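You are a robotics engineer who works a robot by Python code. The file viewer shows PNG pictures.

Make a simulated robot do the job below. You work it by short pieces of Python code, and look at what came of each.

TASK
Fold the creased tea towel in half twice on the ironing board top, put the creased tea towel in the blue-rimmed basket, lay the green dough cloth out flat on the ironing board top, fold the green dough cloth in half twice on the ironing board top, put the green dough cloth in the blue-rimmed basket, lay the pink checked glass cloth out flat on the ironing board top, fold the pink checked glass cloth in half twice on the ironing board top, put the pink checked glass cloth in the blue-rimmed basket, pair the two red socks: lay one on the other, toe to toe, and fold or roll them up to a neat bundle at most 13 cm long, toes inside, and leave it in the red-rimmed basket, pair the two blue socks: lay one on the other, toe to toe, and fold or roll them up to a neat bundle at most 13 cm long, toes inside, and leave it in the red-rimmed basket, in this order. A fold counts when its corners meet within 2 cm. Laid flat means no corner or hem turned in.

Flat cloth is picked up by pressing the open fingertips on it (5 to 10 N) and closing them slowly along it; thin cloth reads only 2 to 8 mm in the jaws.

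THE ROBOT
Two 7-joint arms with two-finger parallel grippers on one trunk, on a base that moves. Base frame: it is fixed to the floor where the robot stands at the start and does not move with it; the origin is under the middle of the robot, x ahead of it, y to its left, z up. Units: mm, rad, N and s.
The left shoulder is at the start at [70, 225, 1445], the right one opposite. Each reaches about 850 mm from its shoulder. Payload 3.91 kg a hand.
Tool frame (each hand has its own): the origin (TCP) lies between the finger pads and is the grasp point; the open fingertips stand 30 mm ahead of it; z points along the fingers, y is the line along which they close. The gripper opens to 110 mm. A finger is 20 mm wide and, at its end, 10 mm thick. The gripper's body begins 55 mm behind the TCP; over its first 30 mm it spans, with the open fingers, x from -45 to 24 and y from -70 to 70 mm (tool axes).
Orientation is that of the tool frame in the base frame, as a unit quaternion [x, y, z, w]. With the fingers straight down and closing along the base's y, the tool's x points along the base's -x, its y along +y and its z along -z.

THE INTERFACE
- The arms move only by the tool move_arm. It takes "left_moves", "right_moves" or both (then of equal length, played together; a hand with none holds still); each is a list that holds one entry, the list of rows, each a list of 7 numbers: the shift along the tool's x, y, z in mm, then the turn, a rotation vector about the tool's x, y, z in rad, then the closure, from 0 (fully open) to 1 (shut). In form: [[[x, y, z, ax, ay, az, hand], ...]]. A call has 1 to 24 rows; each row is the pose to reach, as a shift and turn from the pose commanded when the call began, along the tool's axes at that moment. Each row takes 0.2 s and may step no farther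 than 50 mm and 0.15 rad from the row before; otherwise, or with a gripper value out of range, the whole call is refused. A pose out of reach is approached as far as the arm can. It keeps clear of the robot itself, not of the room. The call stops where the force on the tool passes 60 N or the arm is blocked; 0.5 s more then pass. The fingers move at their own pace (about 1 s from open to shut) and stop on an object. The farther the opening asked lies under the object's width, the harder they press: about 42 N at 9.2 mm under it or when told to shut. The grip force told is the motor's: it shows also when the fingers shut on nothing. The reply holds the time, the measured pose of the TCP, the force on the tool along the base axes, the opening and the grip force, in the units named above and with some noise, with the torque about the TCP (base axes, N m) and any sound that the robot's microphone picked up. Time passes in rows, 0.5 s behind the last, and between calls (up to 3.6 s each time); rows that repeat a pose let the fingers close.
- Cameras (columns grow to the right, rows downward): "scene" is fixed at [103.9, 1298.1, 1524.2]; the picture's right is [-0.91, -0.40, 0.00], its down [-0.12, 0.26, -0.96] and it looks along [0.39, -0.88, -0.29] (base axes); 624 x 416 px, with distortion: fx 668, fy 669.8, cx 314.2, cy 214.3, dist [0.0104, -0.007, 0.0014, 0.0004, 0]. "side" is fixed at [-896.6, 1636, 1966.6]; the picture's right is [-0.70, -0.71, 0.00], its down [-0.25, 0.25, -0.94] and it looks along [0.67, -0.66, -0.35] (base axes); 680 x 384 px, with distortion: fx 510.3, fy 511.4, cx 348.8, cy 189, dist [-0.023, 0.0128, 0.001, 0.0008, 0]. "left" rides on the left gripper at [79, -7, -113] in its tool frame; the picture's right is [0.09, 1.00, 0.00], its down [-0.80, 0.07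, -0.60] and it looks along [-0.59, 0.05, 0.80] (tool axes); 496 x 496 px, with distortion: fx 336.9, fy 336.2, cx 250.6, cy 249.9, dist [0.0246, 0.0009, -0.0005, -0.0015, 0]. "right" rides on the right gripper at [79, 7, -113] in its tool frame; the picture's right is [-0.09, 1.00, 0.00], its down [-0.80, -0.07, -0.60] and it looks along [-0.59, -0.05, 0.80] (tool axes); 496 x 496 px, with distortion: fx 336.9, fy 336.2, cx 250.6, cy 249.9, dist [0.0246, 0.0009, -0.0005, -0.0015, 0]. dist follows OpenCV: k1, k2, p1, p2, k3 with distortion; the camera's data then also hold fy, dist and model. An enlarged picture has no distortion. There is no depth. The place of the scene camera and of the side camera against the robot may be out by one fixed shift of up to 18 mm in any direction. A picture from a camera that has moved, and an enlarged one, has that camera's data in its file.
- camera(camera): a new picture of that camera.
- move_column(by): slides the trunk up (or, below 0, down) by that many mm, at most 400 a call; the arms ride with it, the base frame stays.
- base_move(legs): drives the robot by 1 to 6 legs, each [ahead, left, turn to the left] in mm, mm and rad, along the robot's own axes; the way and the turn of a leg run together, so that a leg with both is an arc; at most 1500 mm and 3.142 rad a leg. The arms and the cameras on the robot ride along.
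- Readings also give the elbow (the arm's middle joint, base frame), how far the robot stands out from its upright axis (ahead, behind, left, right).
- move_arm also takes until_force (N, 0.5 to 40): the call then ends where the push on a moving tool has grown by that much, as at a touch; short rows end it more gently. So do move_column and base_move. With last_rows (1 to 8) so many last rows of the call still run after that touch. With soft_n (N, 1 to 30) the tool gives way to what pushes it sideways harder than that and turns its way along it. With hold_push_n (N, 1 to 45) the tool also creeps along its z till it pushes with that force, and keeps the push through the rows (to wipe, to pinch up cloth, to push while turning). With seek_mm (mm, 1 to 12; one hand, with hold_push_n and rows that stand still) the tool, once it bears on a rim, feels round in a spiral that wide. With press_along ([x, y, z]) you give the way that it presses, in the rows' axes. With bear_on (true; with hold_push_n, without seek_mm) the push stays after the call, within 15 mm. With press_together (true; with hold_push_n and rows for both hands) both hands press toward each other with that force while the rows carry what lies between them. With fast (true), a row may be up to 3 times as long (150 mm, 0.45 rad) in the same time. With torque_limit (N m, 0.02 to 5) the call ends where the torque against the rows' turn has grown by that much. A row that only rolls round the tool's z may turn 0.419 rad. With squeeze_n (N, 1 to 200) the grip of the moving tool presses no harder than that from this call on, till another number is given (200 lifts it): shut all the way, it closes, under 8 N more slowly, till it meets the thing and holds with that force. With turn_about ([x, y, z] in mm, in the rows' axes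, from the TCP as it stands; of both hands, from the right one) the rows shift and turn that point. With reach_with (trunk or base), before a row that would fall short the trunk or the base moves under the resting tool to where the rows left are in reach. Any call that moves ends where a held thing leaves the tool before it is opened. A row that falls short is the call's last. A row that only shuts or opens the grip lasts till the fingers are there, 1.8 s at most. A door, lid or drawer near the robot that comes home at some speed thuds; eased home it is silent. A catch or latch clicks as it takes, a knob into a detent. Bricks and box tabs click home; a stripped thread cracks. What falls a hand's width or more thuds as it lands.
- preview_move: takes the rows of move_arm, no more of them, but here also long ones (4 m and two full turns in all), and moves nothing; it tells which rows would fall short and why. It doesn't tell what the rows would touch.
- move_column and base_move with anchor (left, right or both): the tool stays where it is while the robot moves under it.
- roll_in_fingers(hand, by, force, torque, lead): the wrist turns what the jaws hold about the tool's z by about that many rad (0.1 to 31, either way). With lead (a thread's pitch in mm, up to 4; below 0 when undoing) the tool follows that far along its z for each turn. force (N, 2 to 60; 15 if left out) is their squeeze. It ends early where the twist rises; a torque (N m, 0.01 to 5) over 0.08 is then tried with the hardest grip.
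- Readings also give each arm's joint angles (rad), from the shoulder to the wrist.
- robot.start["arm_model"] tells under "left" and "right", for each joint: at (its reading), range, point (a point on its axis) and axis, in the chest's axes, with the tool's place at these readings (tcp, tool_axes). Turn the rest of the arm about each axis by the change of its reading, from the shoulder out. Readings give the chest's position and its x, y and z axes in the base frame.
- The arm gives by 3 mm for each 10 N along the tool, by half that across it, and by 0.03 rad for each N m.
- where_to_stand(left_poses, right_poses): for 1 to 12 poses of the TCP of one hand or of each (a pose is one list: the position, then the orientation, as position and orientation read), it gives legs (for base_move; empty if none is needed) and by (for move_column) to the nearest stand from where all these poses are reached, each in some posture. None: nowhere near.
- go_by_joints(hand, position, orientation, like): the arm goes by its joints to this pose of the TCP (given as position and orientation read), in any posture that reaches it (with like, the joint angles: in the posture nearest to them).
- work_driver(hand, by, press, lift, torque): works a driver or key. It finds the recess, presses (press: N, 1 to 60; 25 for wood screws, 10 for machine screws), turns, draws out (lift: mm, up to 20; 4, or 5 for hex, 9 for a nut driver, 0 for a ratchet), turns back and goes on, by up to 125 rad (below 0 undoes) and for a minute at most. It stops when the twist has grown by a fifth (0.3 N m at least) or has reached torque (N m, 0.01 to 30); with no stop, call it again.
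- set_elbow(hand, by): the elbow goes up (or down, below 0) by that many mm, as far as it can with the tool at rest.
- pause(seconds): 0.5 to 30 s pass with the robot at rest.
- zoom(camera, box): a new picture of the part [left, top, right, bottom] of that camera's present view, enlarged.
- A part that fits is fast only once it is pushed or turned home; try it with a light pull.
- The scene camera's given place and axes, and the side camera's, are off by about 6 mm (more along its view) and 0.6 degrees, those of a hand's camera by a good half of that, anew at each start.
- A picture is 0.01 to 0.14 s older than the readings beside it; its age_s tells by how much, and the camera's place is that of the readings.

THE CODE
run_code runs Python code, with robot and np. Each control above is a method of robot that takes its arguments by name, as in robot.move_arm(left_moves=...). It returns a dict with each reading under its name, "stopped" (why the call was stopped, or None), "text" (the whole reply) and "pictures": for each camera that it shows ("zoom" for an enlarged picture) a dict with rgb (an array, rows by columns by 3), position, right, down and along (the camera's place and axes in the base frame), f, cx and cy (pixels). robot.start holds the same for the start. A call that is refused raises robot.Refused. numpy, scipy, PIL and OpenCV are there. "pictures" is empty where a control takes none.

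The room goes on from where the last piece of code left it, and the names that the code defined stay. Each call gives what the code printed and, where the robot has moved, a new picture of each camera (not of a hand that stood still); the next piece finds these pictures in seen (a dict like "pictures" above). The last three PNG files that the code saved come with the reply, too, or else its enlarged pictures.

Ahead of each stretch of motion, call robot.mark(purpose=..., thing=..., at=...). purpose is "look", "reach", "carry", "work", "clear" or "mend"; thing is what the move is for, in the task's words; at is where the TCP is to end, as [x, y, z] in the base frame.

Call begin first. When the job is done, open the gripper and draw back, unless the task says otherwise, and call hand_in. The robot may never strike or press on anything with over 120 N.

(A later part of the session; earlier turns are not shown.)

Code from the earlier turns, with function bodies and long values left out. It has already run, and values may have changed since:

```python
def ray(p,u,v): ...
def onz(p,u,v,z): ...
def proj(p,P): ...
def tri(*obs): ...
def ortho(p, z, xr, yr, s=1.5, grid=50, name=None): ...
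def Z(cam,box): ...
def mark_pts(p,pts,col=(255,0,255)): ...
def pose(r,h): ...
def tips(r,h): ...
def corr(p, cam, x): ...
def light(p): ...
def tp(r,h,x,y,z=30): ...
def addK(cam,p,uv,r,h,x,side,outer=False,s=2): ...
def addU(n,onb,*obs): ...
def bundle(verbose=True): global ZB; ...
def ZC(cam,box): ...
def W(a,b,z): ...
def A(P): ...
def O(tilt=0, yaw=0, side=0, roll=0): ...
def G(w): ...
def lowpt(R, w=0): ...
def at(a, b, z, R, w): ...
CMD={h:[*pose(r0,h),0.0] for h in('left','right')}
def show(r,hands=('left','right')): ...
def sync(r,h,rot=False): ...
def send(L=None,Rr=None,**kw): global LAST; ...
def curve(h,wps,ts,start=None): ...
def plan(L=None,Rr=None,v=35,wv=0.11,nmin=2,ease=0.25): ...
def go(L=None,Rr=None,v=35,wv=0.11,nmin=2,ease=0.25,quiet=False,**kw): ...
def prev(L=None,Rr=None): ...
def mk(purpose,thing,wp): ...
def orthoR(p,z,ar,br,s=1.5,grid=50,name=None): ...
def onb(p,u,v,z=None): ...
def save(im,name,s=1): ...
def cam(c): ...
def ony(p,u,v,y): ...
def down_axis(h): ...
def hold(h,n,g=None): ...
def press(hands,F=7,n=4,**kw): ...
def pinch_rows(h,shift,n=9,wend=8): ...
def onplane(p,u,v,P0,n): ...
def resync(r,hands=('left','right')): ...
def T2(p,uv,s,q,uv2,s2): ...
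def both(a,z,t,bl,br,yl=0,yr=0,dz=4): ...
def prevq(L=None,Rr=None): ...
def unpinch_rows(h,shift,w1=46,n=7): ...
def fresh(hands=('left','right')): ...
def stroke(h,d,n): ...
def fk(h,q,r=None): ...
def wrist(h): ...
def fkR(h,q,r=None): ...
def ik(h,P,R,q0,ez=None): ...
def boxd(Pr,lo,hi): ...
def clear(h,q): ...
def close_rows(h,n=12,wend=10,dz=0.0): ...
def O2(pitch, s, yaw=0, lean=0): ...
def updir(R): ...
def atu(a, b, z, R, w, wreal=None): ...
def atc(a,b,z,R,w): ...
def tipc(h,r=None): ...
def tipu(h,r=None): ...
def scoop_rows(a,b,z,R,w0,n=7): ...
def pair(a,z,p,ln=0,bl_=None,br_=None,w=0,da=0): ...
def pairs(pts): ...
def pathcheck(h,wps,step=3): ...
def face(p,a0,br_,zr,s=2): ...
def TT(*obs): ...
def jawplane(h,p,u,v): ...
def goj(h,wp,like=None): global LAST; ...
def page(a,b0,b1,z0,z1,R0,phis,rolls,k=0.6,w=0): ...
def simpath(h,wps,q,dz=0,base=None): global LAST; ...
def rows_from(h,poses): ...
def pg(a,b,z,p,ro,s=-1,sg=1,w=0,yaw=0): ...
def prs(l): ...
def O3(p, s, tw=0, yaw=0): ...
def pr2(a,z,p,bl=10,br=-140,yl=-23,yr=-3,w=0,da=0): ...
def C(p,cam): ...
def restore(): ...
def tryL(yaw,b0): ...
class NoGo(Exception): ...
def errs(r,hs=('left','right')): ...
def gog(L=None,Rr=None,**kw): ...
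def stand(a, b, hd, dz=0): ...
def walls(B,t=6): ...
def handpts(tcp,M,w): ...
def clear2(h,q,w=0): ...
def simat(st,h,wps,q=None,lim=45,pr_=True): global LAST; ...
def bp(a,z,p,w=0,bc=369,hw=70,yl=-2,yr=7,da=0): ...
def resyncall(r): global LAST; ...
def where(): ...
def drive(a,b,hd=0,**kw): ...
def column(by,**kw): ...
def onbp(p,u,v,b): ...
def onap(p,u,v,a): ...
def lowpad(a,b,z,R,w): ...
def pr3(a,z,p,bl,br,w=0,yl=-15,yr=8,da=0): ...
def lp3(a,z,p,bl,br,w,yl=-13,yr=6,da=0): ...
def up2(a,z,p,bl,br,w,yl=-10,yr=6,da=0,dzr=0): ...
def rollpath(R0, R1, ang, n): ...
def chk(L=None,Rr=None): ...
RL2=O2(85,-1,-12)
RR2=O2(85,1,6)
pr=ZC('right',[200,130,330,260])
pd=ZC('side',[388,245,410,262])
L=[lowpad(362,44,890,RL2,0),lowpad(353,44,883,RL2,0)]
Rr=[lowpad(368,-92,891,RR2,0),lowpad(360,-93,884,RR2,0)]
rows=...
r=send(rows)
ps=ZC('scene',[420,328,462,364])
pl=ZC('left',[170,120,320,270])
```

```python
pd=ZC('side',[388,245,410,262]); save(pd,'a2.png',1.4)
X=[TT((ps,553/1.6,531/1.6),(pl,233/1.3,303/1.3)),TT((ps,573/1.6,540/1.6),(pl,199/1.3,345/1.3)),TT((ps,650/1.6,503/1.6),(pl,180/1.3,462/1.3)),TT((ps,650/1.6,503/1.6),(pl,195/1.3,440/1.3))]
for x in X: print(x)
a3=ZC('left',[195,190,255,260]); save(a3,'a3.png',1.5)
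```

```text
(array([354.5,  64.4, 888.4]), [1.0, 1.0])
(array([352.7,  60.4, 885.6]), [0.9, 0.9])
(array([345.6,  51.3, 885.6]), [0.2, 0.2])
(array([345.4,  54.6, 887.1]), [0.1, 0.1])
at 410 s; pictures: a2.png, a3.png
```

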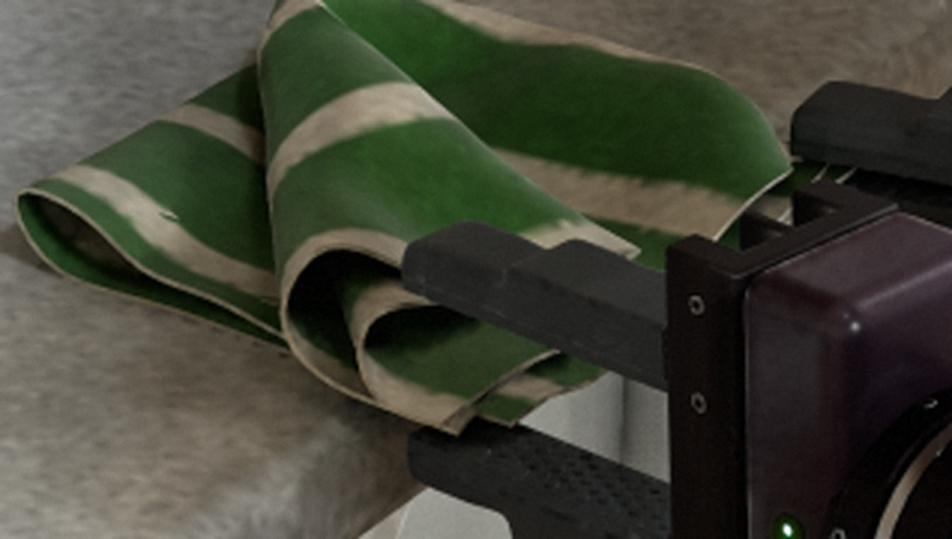

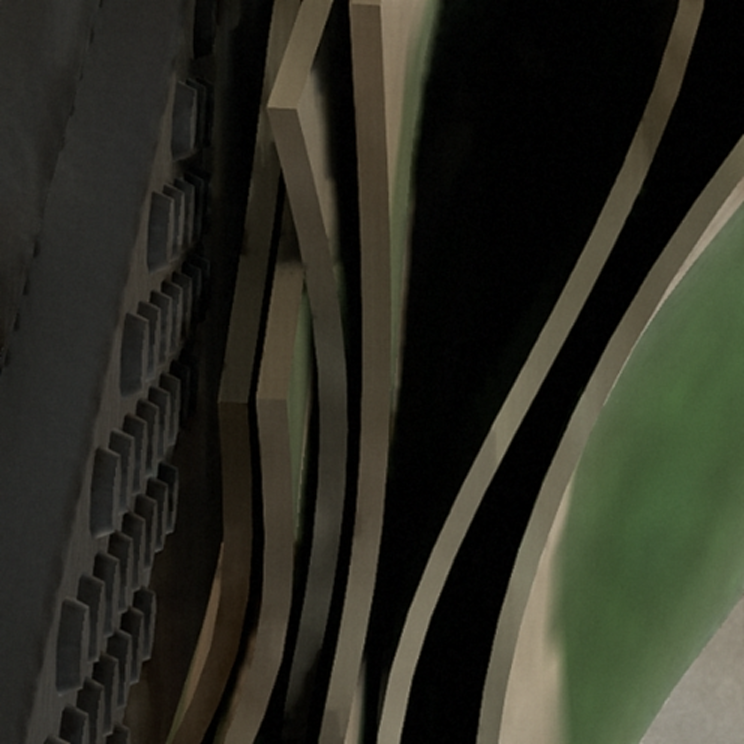

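```python
r=send([lowpad(365,48,882,RL2,w) for w in(20,10,0,0,0)]); show(r)
def pr4(a,z,p,bl=48,br=-93,w=0,yl=-12,yr=6,da=-4): return atc(a,bl,z,O3(p,-1,yl),w),atc(a+da,br,z,O3(p,1,yr),w)
L,Rr=prs([pr4(385,925,80),pr4(430,990,62),pr4(480,1030,42),pr4(505,1040,30,br=-96)])
simat(None,'left',L); simat(None,'right',Rr)
mk('work','green dough cloth',L[-1])
r=gog(L,Rr,v=32)
ps=ZC('scene',[320,240,460,360]); save(ps,'a1.png',1.6)
pl=ZC('left',[70,20,330,280]); save(pl,'a3.png',1.5)
```

```text
left tip [365.5  47.5 882.5] err [ 0.6 -0.3  0.5] 0.007 w 4.4 gf 14.4 F [-1.4  1.   4. ] elb [   8.  259. 1149.] q [-0.13  0.22 -1.13  1.02  1.04  0.4  -0.92]
right tip [360.8 -92.6 883.9] err [ 0.8  0.4 -0.2] 0.006 w 4.0 gf 16.2 F [ 0.5 -1.8 -0.9] elb [   8. -276. 1148.] q [-0.14  0.19 -1.13  0.99  1.16  0.34 -0.86]
t 410.8 stopped None chest z 1444.5 []
   l 0.0 [-0.12, 0.39, -1.15, 1.38, 0.94, 0.15, -1.02] el [9.0, 308.0, 1161.0] wr [173.0, 94.0, 962.0] {'board': 35}
   l 0.0 [-0.05, 0.56, -1.04, 1.84, 0.67, -0.46, -1.08] el [31.0, 357.0, 1181.0] wr [240.0, 94.0, 1091.0] {}
   l 0.0 [-0.04, 0.33, -0.56, 1.93, -0.01, -1.0, -0.96] el [41.0, 298.0, 1157.0] wr [336.0, 94.0, 1190.0] {}
   l 0.0 [0.04, -0.01, -0.27, 1.81, -0.27, -1.29, -1.09] el [66.0, 203.0, 1146.0] wr [398.0, 94.0, 1226.0] {}
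   r 0.0 [-0.14, 0.36, -1.16, 1.36, 1.07, 0.1, -1.02] el [9.0, -328.0, 1159.0] wr [166.0, -116.0, 963.0] {'board': 35}
   r 0.0 [-0.07, 0.54, -1.06, 1.85, 0.83, -0.5, -1.17] el [31.0, -377.0, 1178.0] wr [233.0, -116.0, 1093.0] {}
   r 0.0 [-0.05, 0.33, -0.62, 1.96, 0.31, -1.06, -1.18] el [41.0, -325.0, 1157.0] wr [330.0, -116.0, 1193.0] {}
   r 0.0 [0.03, 0.07, -0.39, 1.86, 0.13, -1.34, -1.32] el [67.0, -251.0, 1146.0] wr [392.0, -119.0, 1229.0] {}
left tip [ 506.1   56.8 1038.1] err [-0.1 -1.  -0.1] 0.009 w 4.2 gf 14.4 F [ 1.2 -0.5  0.8] elb [  89.  247. 1150.] q [ 0.11  0.14 -0.32  1.82 -0.64 -1.24 -0.62]
right tip [ 502.9 -106.3 1038.8] err [ 1.4 -0.3 -0.3] 0.001 w 3.7 gf 14.4 F [-1.8 -0.3 -2.2] elb [  74. -274. 1147.] q [ 0.04  0.14 -0.38  1.88 -0.17 -1.34 -1.  ]
t 413.5 stopped None chest z 1444.2 []
at 414 s; pictures: scene, right, left, side, a1.png, a3.png
```

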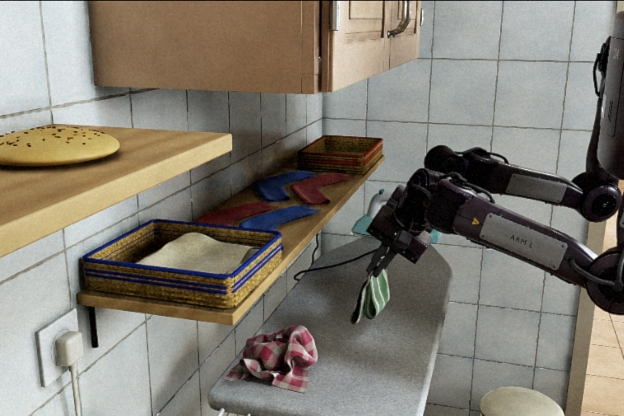

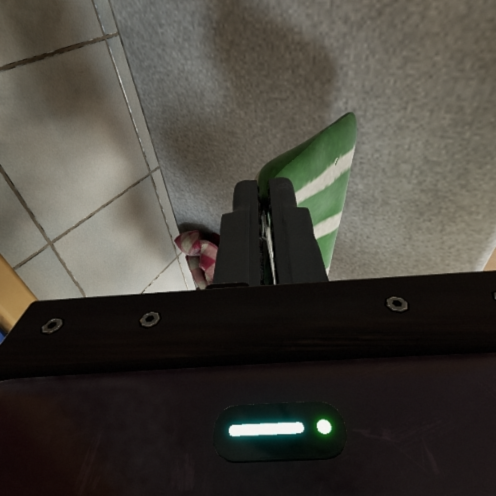

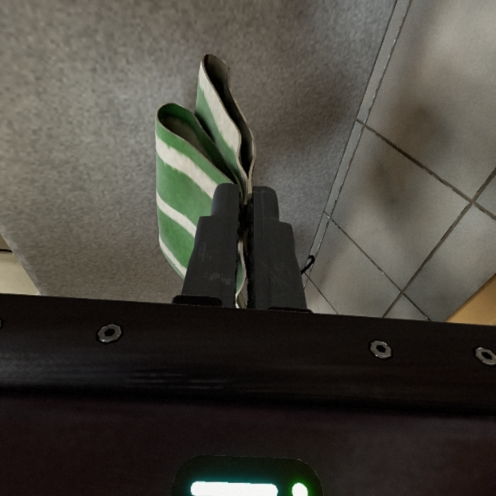

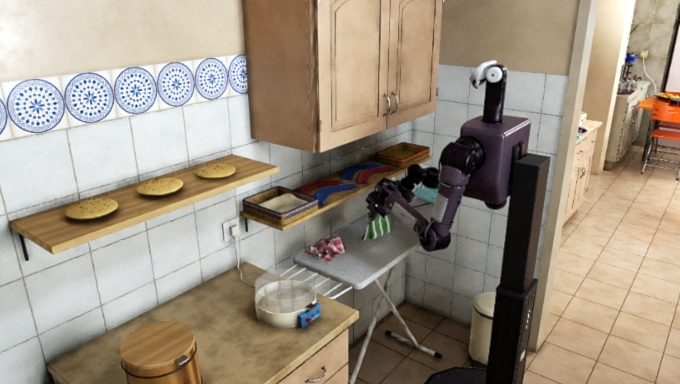

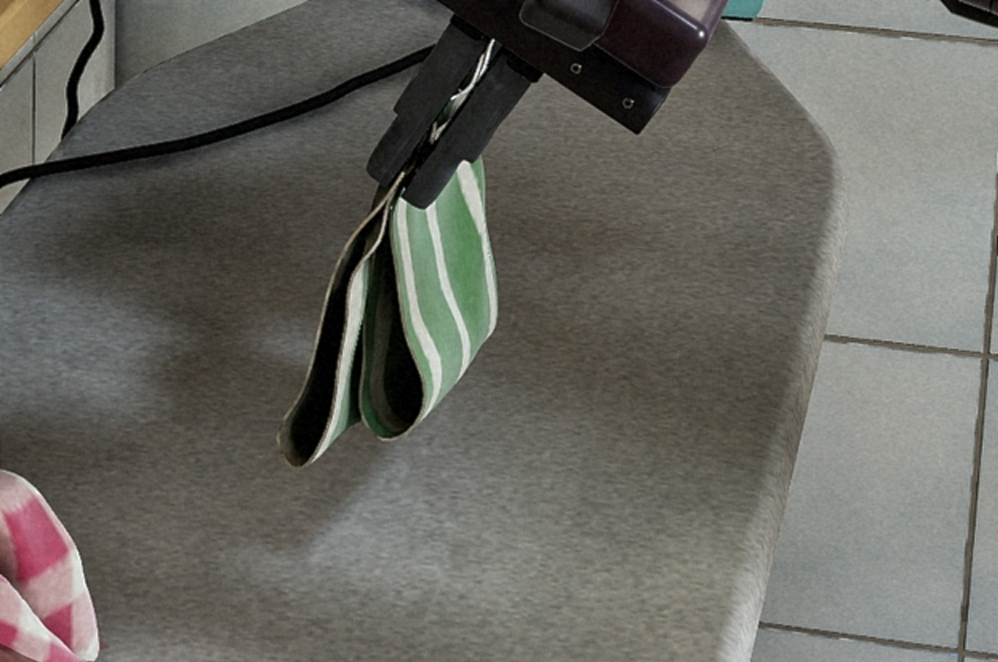

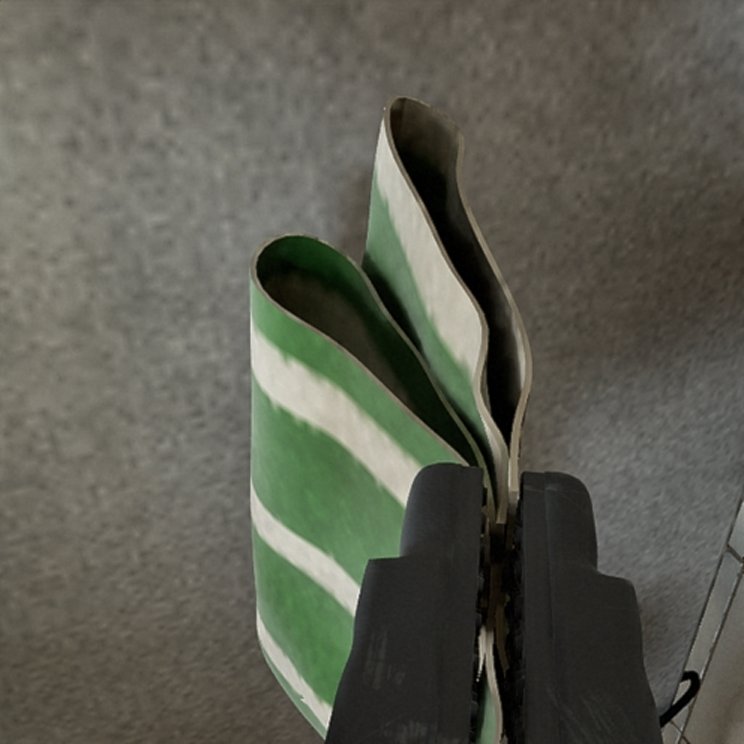

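```python
fresh()
L,Rr=prs([pr4(512,1005,32,br=-96),pr4(500,968,38,br=-96),pr4(470,932,50,br=-96),pr4(432,906,64,br=-96),pr4(399,895,75,br=-96)])
r=gog(L,Rr,v=22)
ps=ZC('scene',[350,285,470,375]); save(ps,'a1.png',1.6)
```

```text
left tip [401.1  58.4 894.8] err [0.  0.8 0.2] 0.008 w 4.2 gf 14.1 F [ 0.2 -0.   1.5] elb [  20.  302. 1158.] q [-0.09  0.37 -1.13  1.32  0.87  0.09 -0.99]
right tip [394.4 -95.2 895.3] err [-0.6  0.7  0.3] 0.005 w 3.7 gf 14.5 F [ 0.7 -1.  -1.2] elb [   5. -319. 1157.] q [-0.17  0.33 -1.05  1.32  0.93  0.09 -1.03]
t 418.3 stopped None chest z 1444.2 []
at 418 s; pictures: scene, right, left, side, a1.png
```

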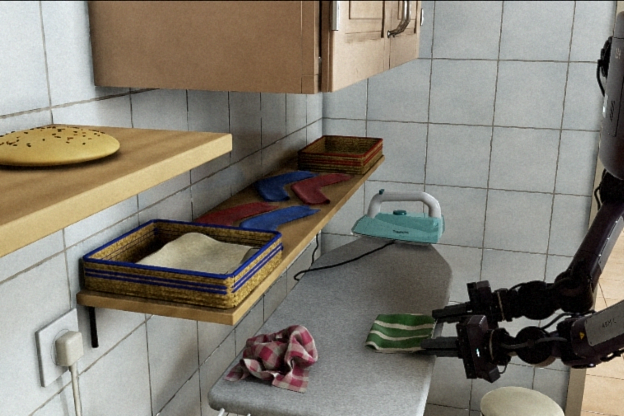

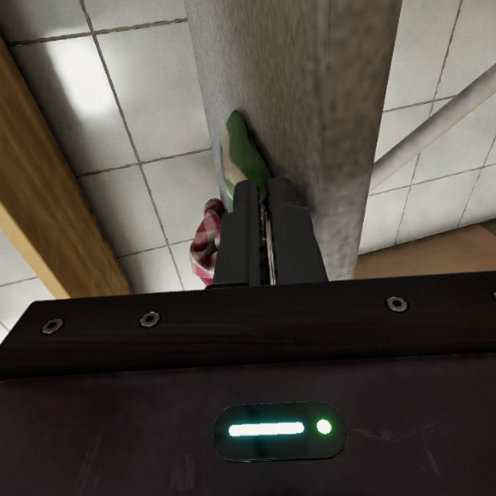

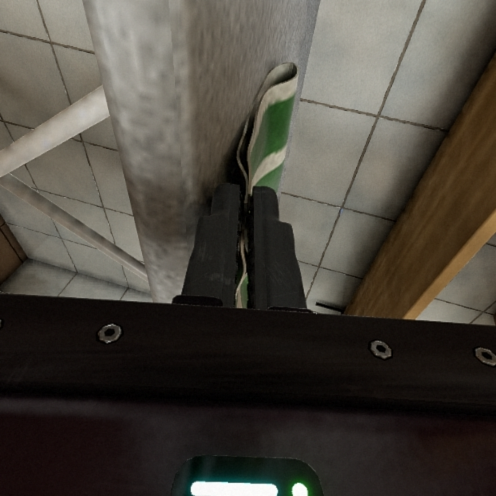

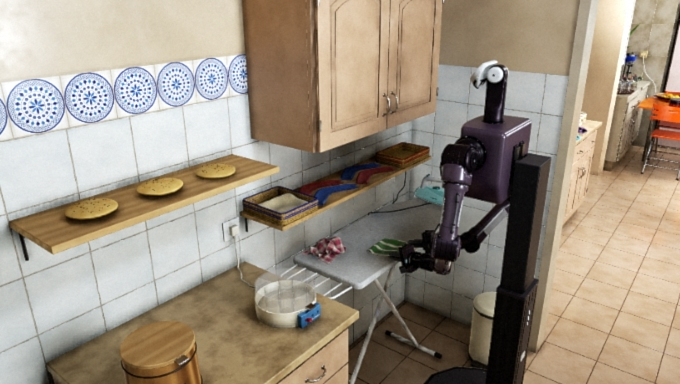

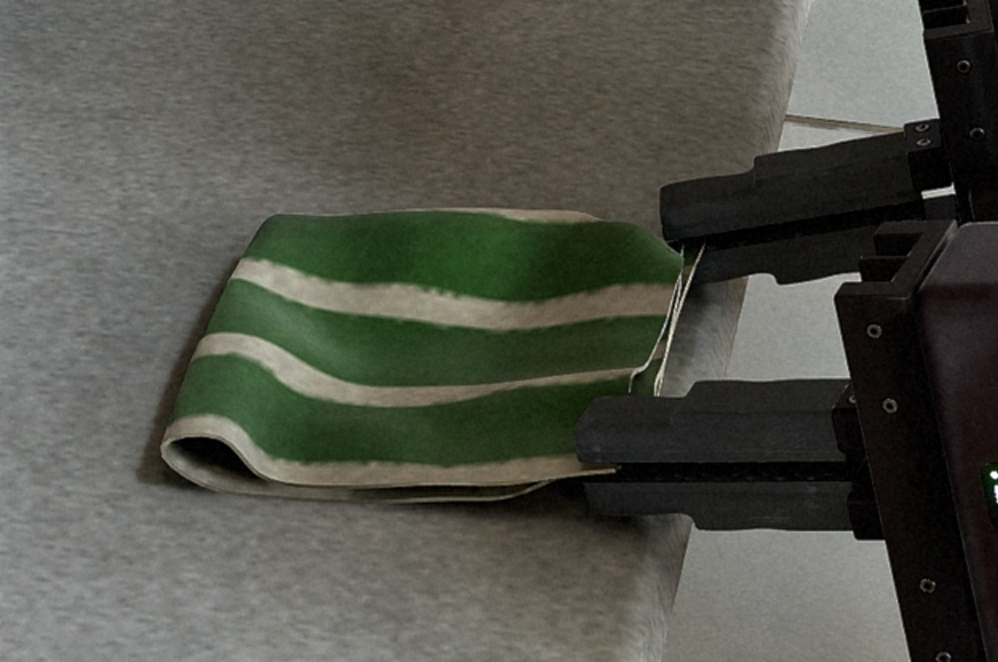

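```python
RLc,RRc=CMD['left'][1],CMD['right'][1]
L=[lowpad(a,b,z,RLc,w) for a,b,z,w in((399,48,895,9),(399,48,895,15),(399,48,895,15),(399,56,894.5,15),(399,66,894.5,15),(398,78,894.5,15),(392,90,895,15),(375,98,897,15),(350,100,899,15))]
Rr=[lowpad(a,b,z,RRc,w) for a,b,z,w in((395,-96,895,9),(395,-96,895,15),(395,-96,895,15),(392,-98,894.5,15),(386,-101,894.5,15),(378,-104,894.5,15),(368,-106,895,15),(355,-108,897,15),(340,-108,899,15))]
mk('clear','green dough cloth',L[-1]); chk(L,Rr); r=send(L,Rr); show(r)
ps=ZC('scene',[355,295,455,370]); save(ps,'a1.png',1.6)
pd=ZC('side',[362,228,422,268]); save(pd,'a2.png',1.4)
pl=ZC('left',[170,100,330,260]); save(pl,'a3.png',1.5)
```

```text
left tip [355.1 110.5 905.9] err [1.1 0.9 0.2] 0.005 w 15.2 gf 0.0 F [0.2 0.1 1.7] elb [ -10.  351. 1182.] q [-0.21  0.54 -1.13  1.48  0.92  0.13 -0.96]
right tip [ 342.  -107.3  905.9] err [ 0.   0.6 -0.3] 0.005 w 14.7 gf 0.2 F [-1.2  0.3 -2. ] elb [ -25. -340. 1170.] q [-0.28  0.4  -1.08  1.44  1.    0.12 -1.06]
t 420.7 stopped None chest z 1444.1 []
at 421 s; pictures: scene, right, left, side, a1.png, a2.png, a3.png
```

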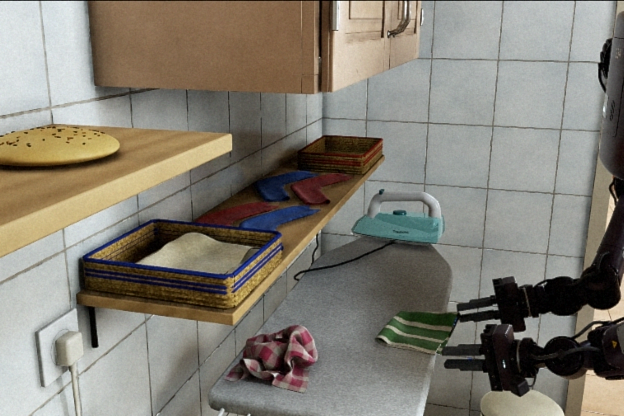

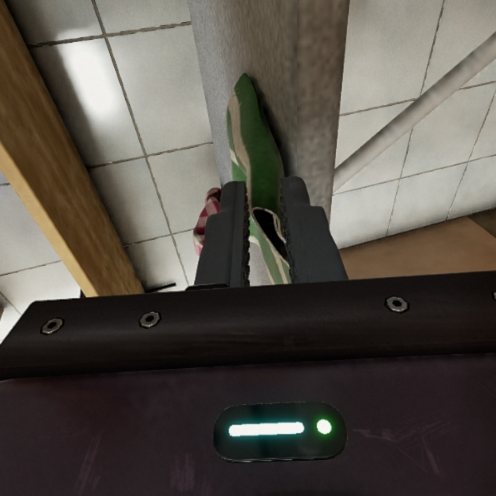

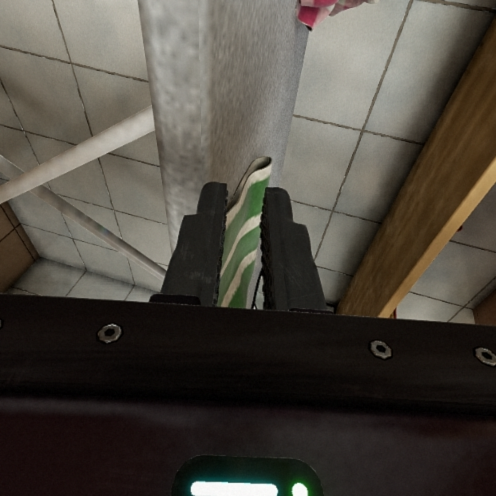

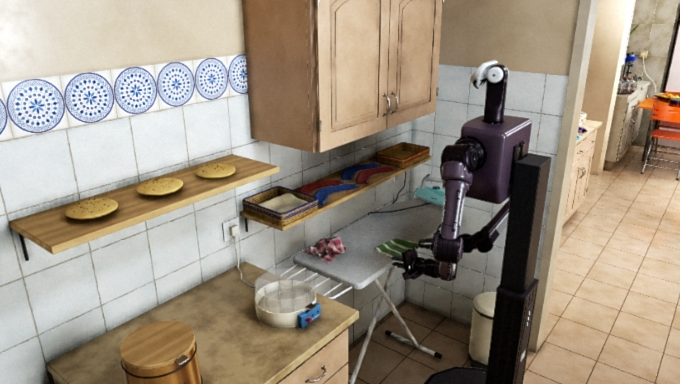

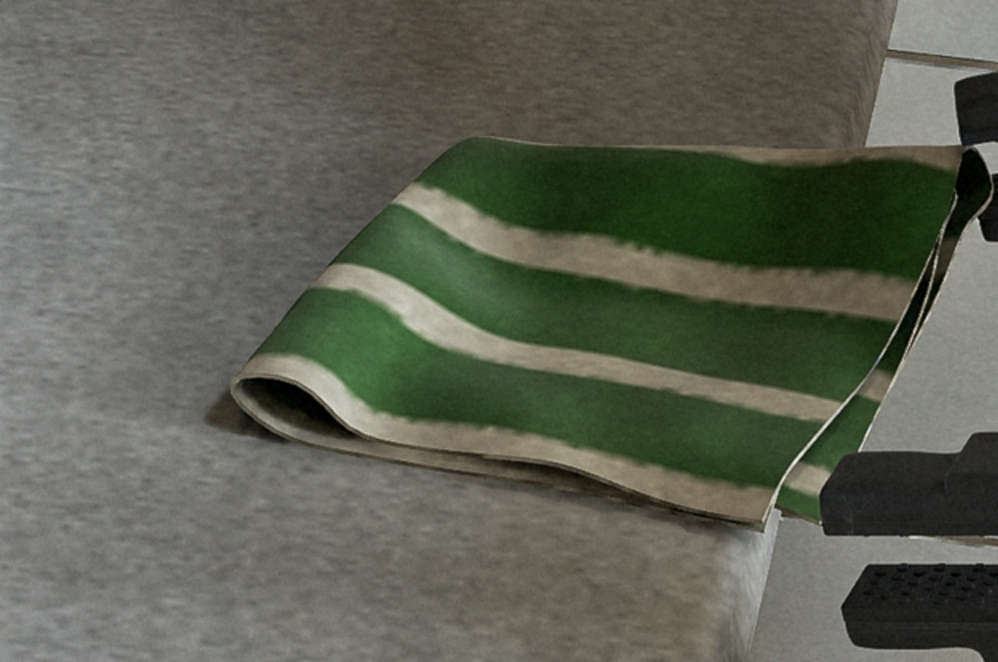

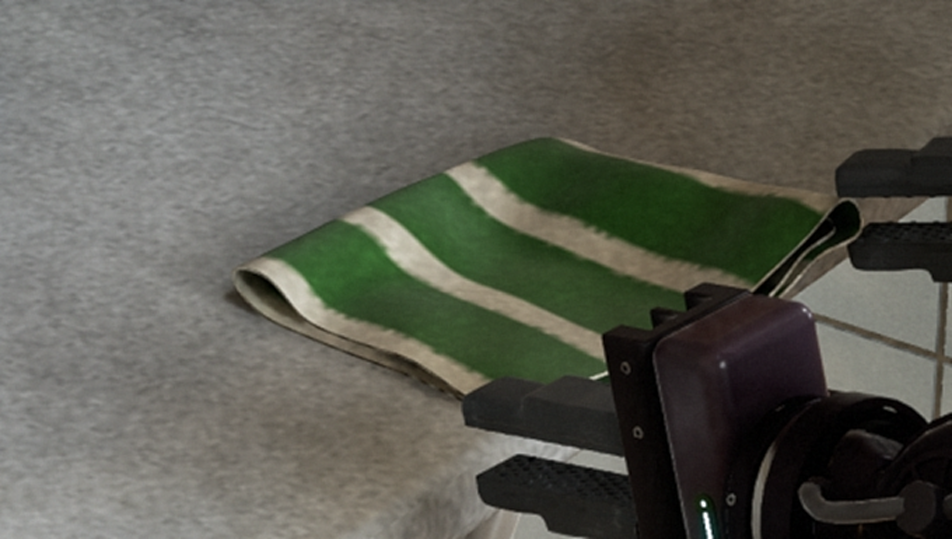

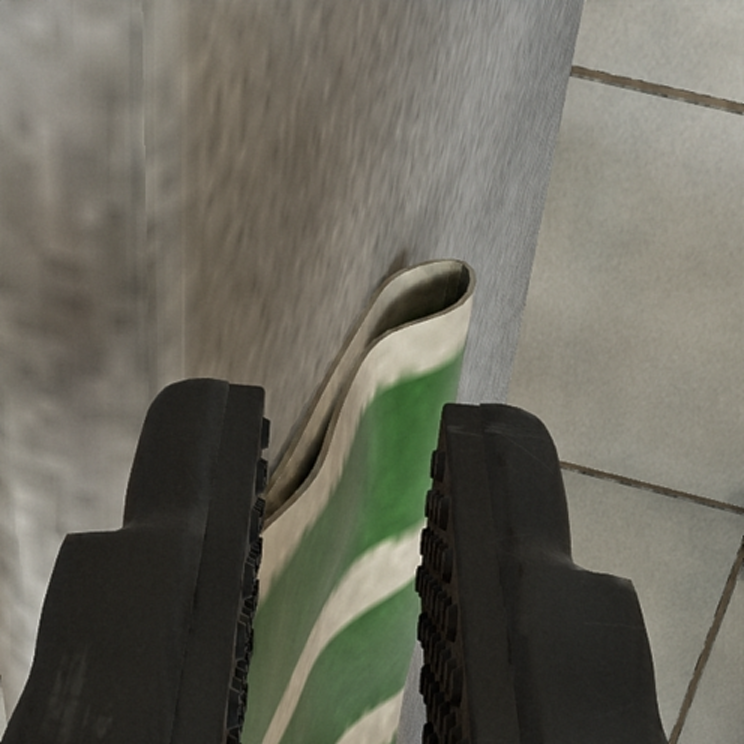

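```python
print('top',onb(ps,765/1.6,527/1.6,884),'lower',onb(ps,822/1.6,523/1.6,879),onb(ps,822/1.6,523/1.6,876))
print('M2 apex',TT((ps,231/1.6,390/1.6),(pd,233/1.4,277/1.4),(pl,468/1.5,270/1.5)))
print('M2 top',TT((ps,265/1.6,375/1.6),(pl,472/1.5,295/1.5)))
print('fold end',TT((ps,973/1.6,147/1.6),(pd,847/1.4,199/1.4)))
print('far right',TT((ps,475/1.6,137/1.6),(pd,552/1.4,138/1.4)))
save(orthoR(ps,884,(320,530),(-170,110),3.5),'a3.png')
```

```text
top [372.8  54.3 884. ] lower [361.3  39.2 879. ] [361.7  33.5 876. ]
M2 apex (array([496.3,  34.9, 891.7]), [1.7, 1.7, 2.2])
M2 top (array([489.9,  33.8, 895.6]), [0.7, 0.7])
fold end (array([ 340. , -102.6,  911.8]), [0.1, 0.1])
far right (array([ 463.5, -115.3,  892.7]), [0.2, 0.2])
at 421 s; pictures: a3.png
```

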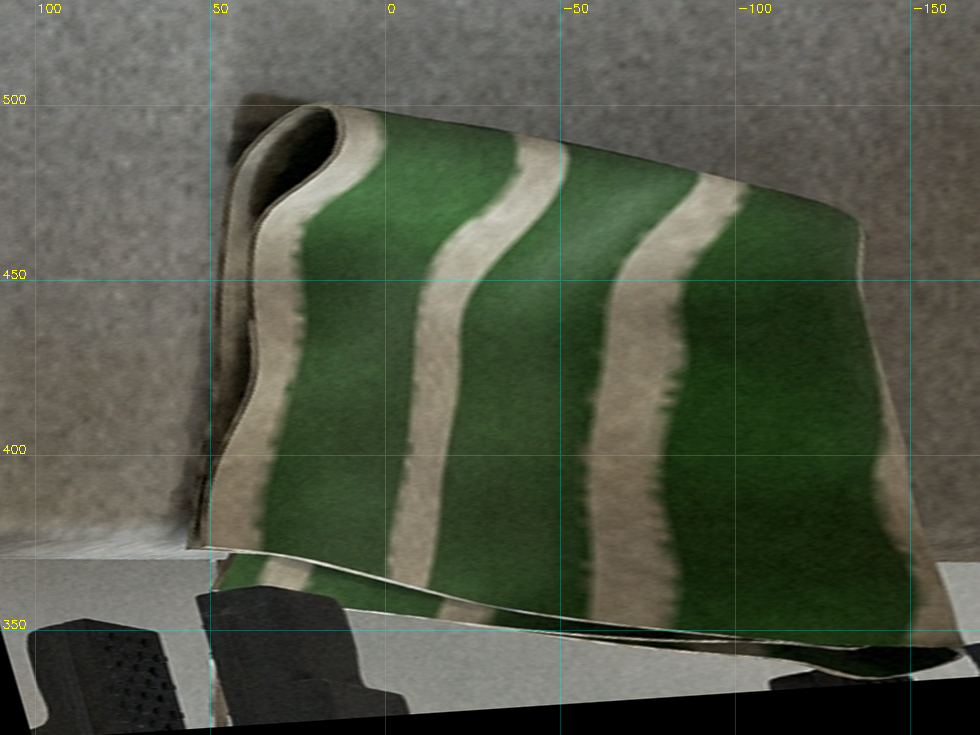

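```python
fresh()
RR2=O2(84,1,2)
w1=[lowpad(340,-106,893,O2(78,1,4),34),lowpad(341,-100,872,RR2,50),lowpad(355,-99,872,RR2,50)]
mk('mend','green dough cloth',w1[-1])
r=gog(None,w1,v=14,quiet=True)
r=send(None,[lowpad(355,-99,z,RR2,w) for z,w in((878,38),(883,24),(885,10),(885,0),(885,0),(885,0))])
RL2=O2(84,-1,-14)
r=gog([atc(335,70,898,O2(80,-1,-13),30),lowpad(335,32,887,RL2,30)],[lowpad(348,-106,885,RR2,0),lowpad(341,-114,884,O2(84,1,6),0)],v=12)
ps=ZC('scene',[410,315,470,365]); save(ps,'a1.png',1.6)
pl=ZC('left',[170,100,310,240]); save(pl,'a3.png',1.5)
```

```text
left tip [335.8  31.  901.7] err [-0.7 -0.6 -0.2] 0.005 w 29.7 gf 0.1 F [-0.5  1.1  2.5] elb [ -12.  280. 1156.] q [-0.2   0.29 -1.17  1.2   1.03  0.36 -1.02]
right tip [ 340.2 -113.9  884.3] err [-0.8  0.   0.3] 0.006 w 5.5 gf 9.0 F [ 0.7  0.7 -1. ] elb [ -20. -295. 1156.] q [-0.25  0.25 -1.03  1.11  1.09  0.4  -0.92]
t 425.8 stopped None chest z 1444.1 []
at 426 s; pictures: scene, right, left, side, a1.png, a3.png
```

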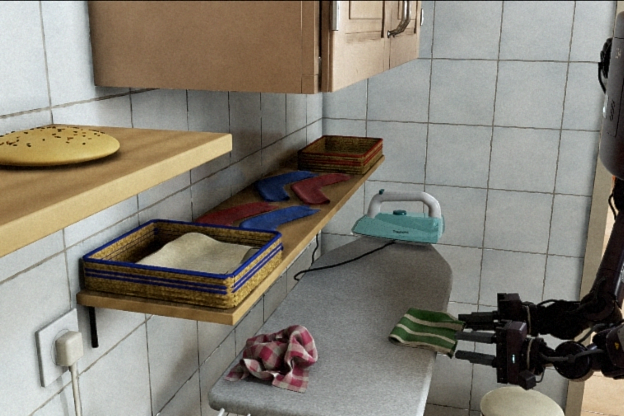

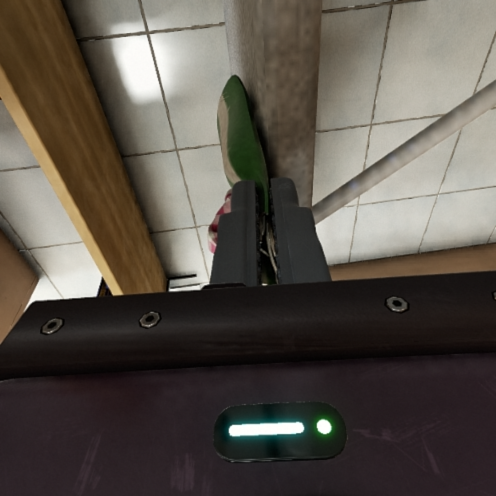

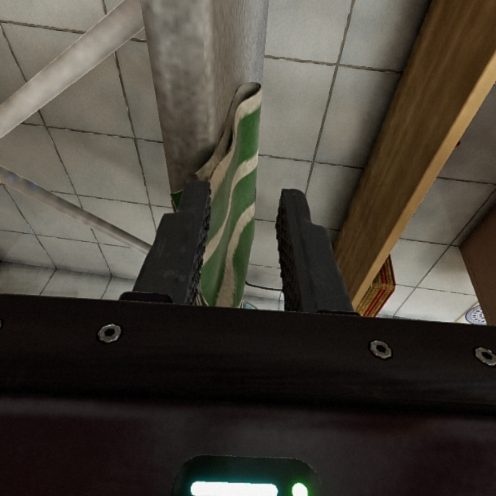

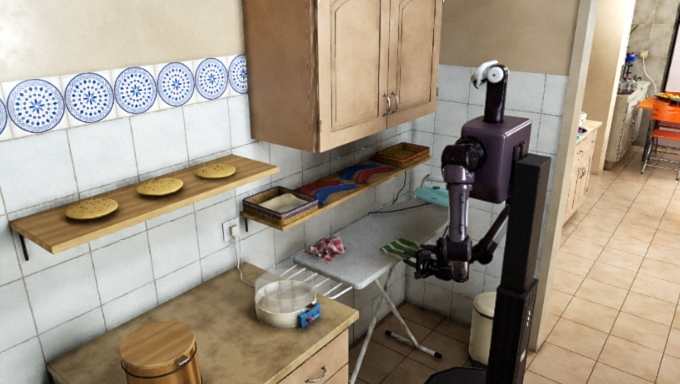

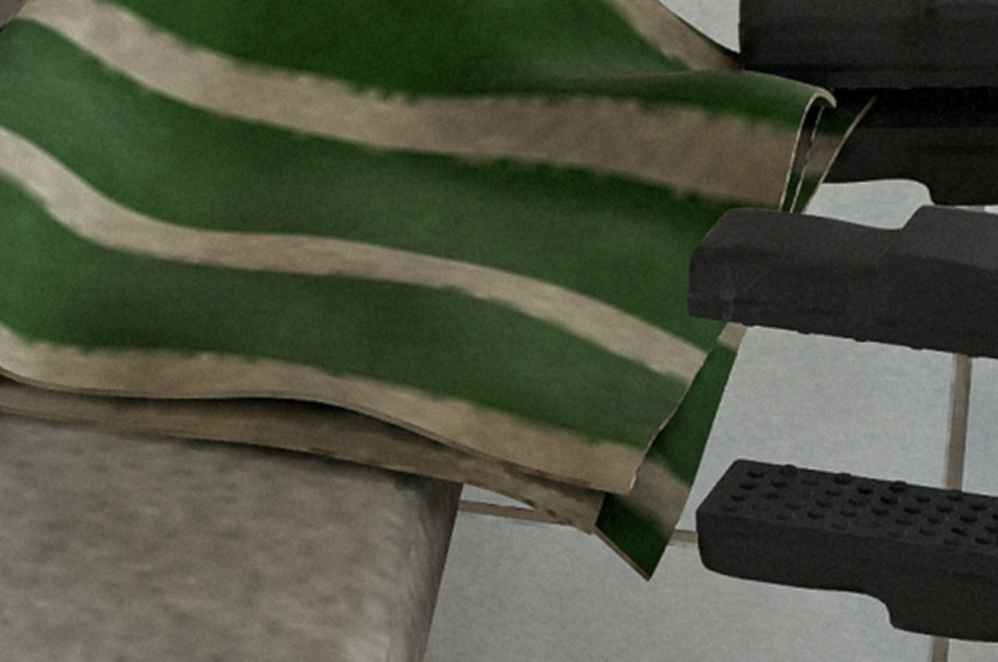

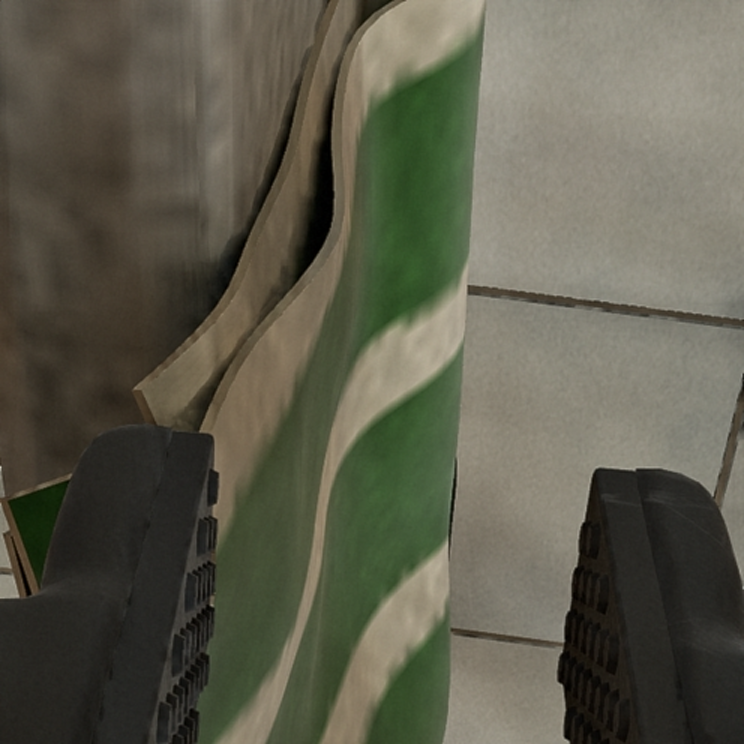

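```python
pd=ZC('side',[400,248,424,266]); save(pd,'a2.png',1.4)
pl2=ZC('left',[155,165,225,235]); save(pl2,'a3.png',1.5)
print('3rd',TT((ps,592/1.6,532/1.6),(pl,135/1.5,390/1.5)))
print('2nd',TT((ps,648/1.6,579/1.6),(pl,3/1.5,500/1.5)))
print([onbp(ps,630/1.6,494/1.6,b_) for b_ in(30,35,40)])
```

```text
3rd (array([350.9,  34.1, 876.4]), [0.3, 0.3])
2nd (array([342.5,  26.3, 865.6]), [0.2, 0.2])
[array([345.9,  30. , 881.1]), array([345.6,  35. , 883.7]), array([345.4,  40. , 886.3])]
at 426 s; pictures: a2.png, a3.png
```

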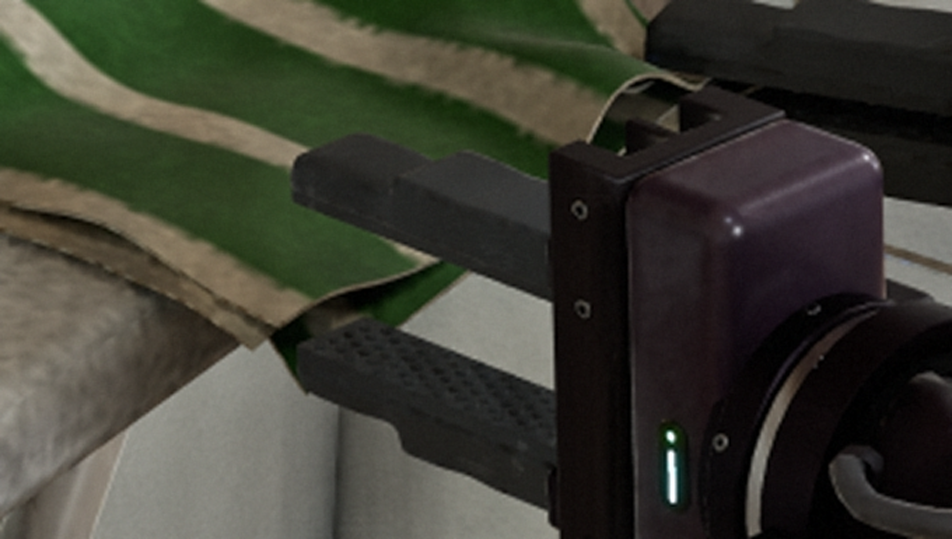

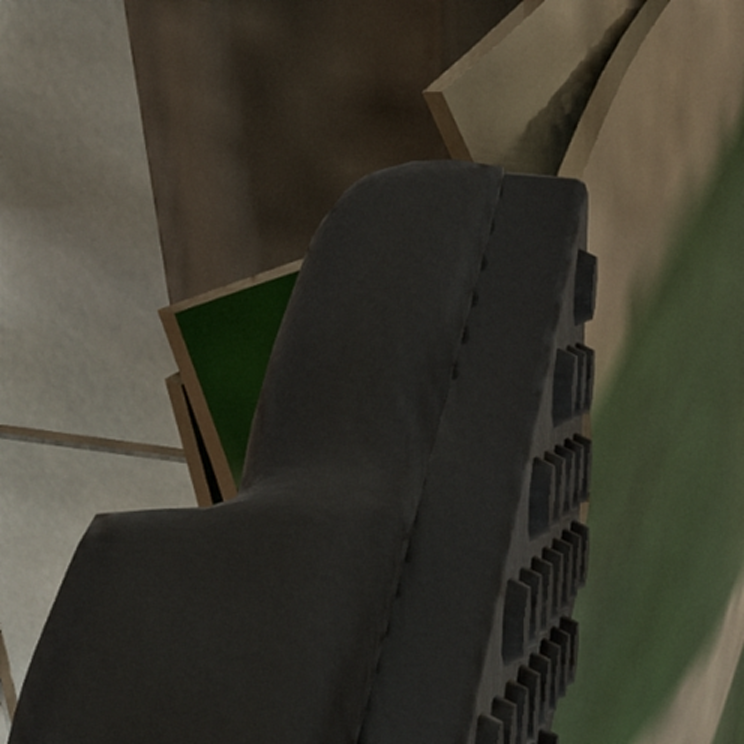

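```python
fresh()
print([onbp(ps,u/1.6,v/1.6,34) for u,v in((592,532),(520,503),(460,482),(380,468))])
for y_ in(-2,-6,-9):
    R1=O2(84,-1,y_); w1=[lowpad(335,44,874,R1,40),lowpad(345,48,860,R1,50),lowpad(364,42,860,R1,50),lowpad(364,39,868,R1,44),lowpad(362,39,883,R1,28)]
    s=prevq(w1+[lowpad(353,28,884,R1,0)]); print(y_,s)
    if s=='ok': break
r=gog(w1,v=10)
ps=ZC('scene',[425,330,465,362]); save(ps,'a1.png',1.6)
pl=ZC('left',[160,140,280,260]); save(pl,'a3.png',1.5)
pd=ZC('side',[398,248,422,266]); save(pd,'a2.png',1.4)
```

```text
[array([350.9,  34. , 876. ]), array([361.8,  34. , 879.3]), array([370.8,  34. , 881.4]), array([382.9,  34. , 882. ])]
-2 ok
left tip [363.1  39.3 896.6] err [-0.4  0.5 -0.4] 0.009 w 28.2 gf 0.0 F [0.2 1.2 0.3] elb [  -9.  225. 1148.] q [-0.19  0.1  -1.05  1.04  1.11  0.35 -1.02]
t 427.8 stopped None chest z 1444.1 []
at 428 s; pictures: scene, left, side, a1.png, a3.png, a2.png
```

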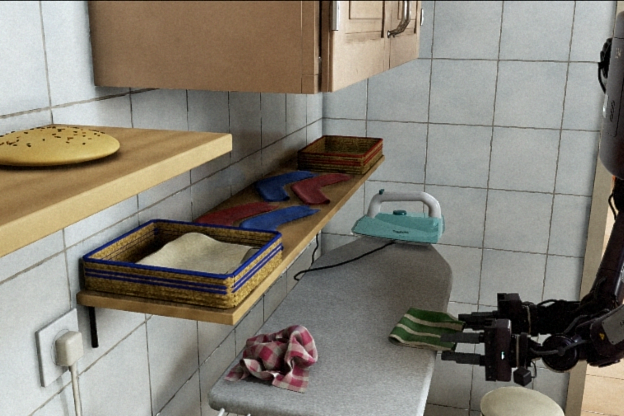

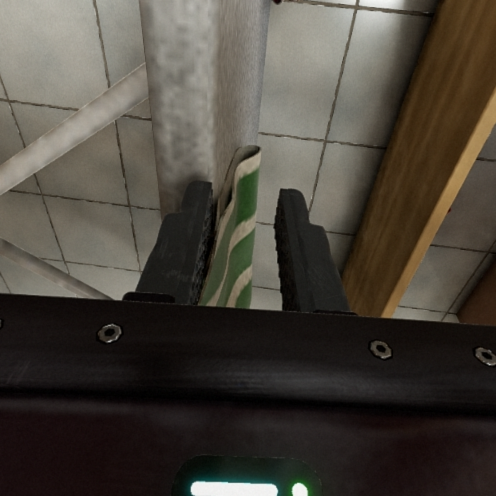

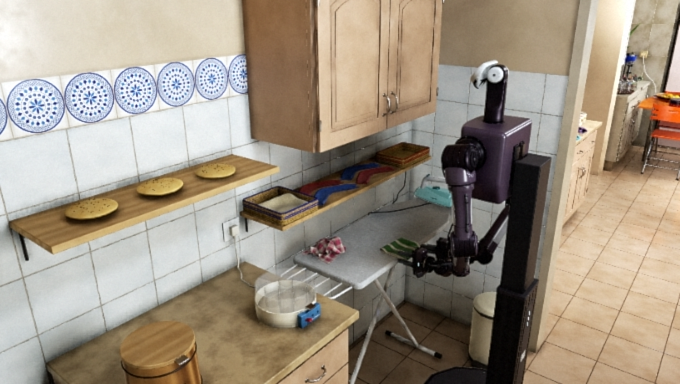

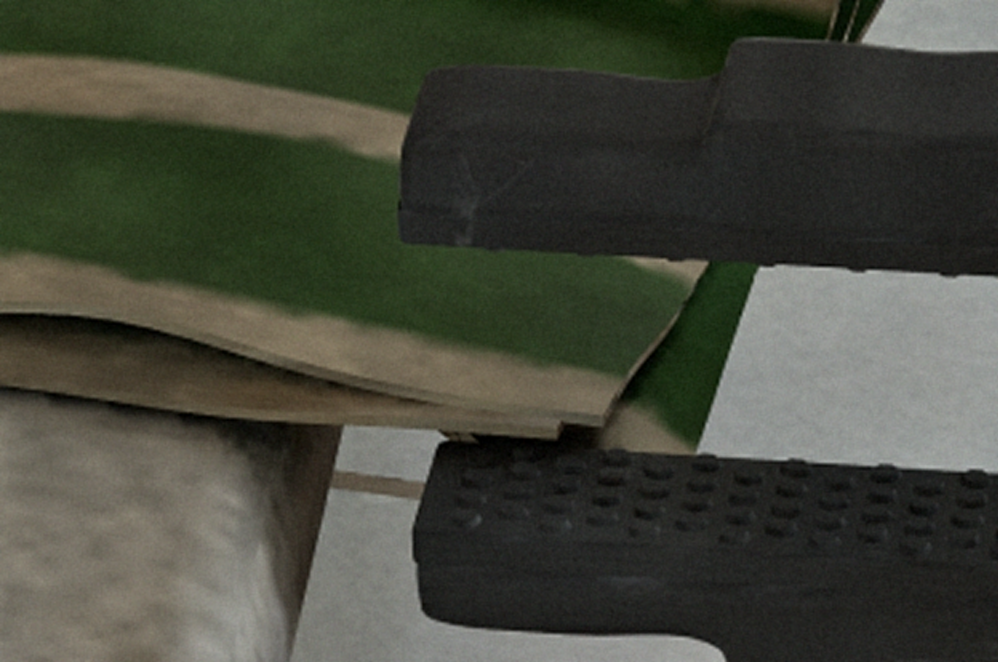

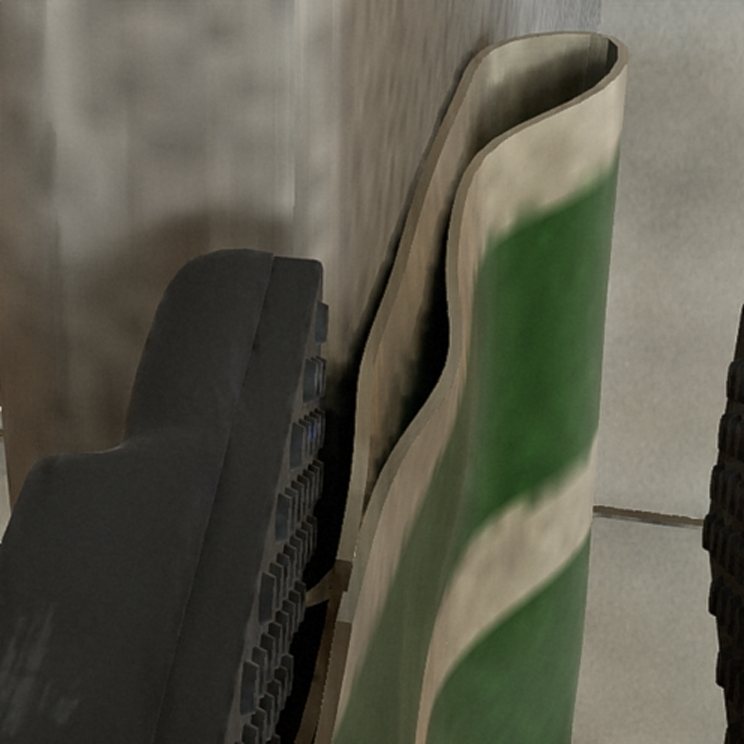

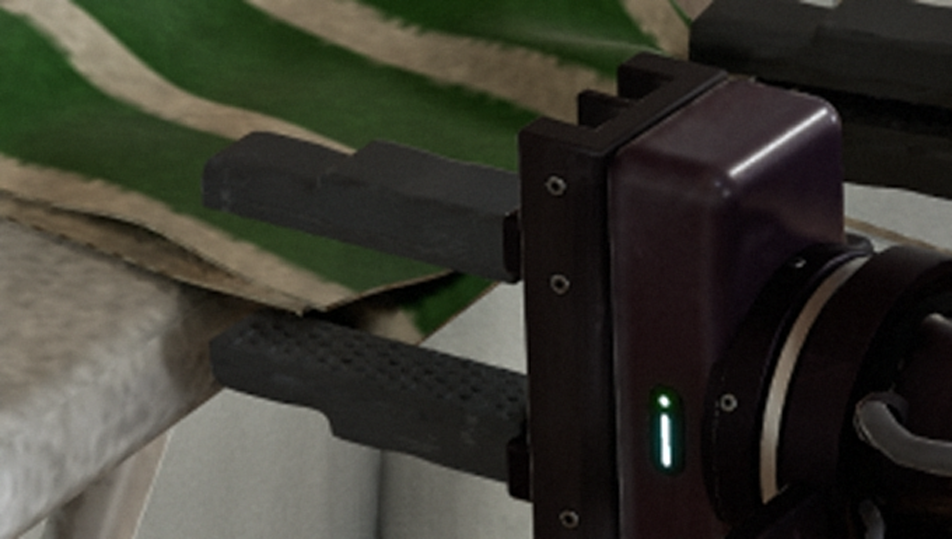

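```python
fresh(); RRc=CMD['right'][1]
r=send([lowpad(362,38.5,z,R1,w) for z,w in((884,18),(885,8),(886,0),(886,0),(886,0))]); show(r,['left'])
L=[lowpad(a,b,z,R1,0) for a,b,z in((362,38.5,890),(361,37,893),(359,35,894),(357,32,894),(355,29.5,894),(354,28.5,894),(354,28.5,894),(354,28.5,894),(354,28.5,894))]
Rr=[lowpad(341,-114,884,RRc,w) for w in(12,24,24,24,24,24,24,24,24)]
r=send(L,Rr); show(r)
ps=ZC('scene',[420,305,475,362]); save(ps,'a1.png',1.6)
pl=ZC('left',[160,140,280,260]); save(pl,'a3.png',1.5)
pd=ZC('side',[398,248,422,266]); save(pd,'a2.png',1.4)
```

```text
left tip [362.8  38.2 886.7] err [ 0.8 -0.1  0.7] 0.009 w 1.8 gf 42.2 F [-0.6  1.3  2.1] elb [  -5.  214. 1147.] q [-0.18  0.07 -1.03  0.97  1.11  0.39 -0.99]
t 428.9 stopped None chest z 1444.1 []
left tip [354.6  27.8 894.4] err [ 0.6 -0.6  0.4] 0.009 w 1.8 gf 41.8 F [-1.4  1.4  1.8] elb [  -7.  214. 1148.] q [-0.18  0.07 -1.08  1.    1.15  0.35 -1.  ]
right tip [ 342.5 -114.6  895.7] err [ 0.2 -0.7 -0.3] 0.006 w 23.5 gf 0.1 F [ 0.5 -0.8 -2.6] elb [ -21. -306. 1159.] q [-0.26  0.28 -1.04  1.18  1.09  0.37 -0.95]
t 430.8 stopped None chest z 1444.8 []
at 431 s; pictures: scene, right, left, side, a1.png, a3.png, a2.png
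```

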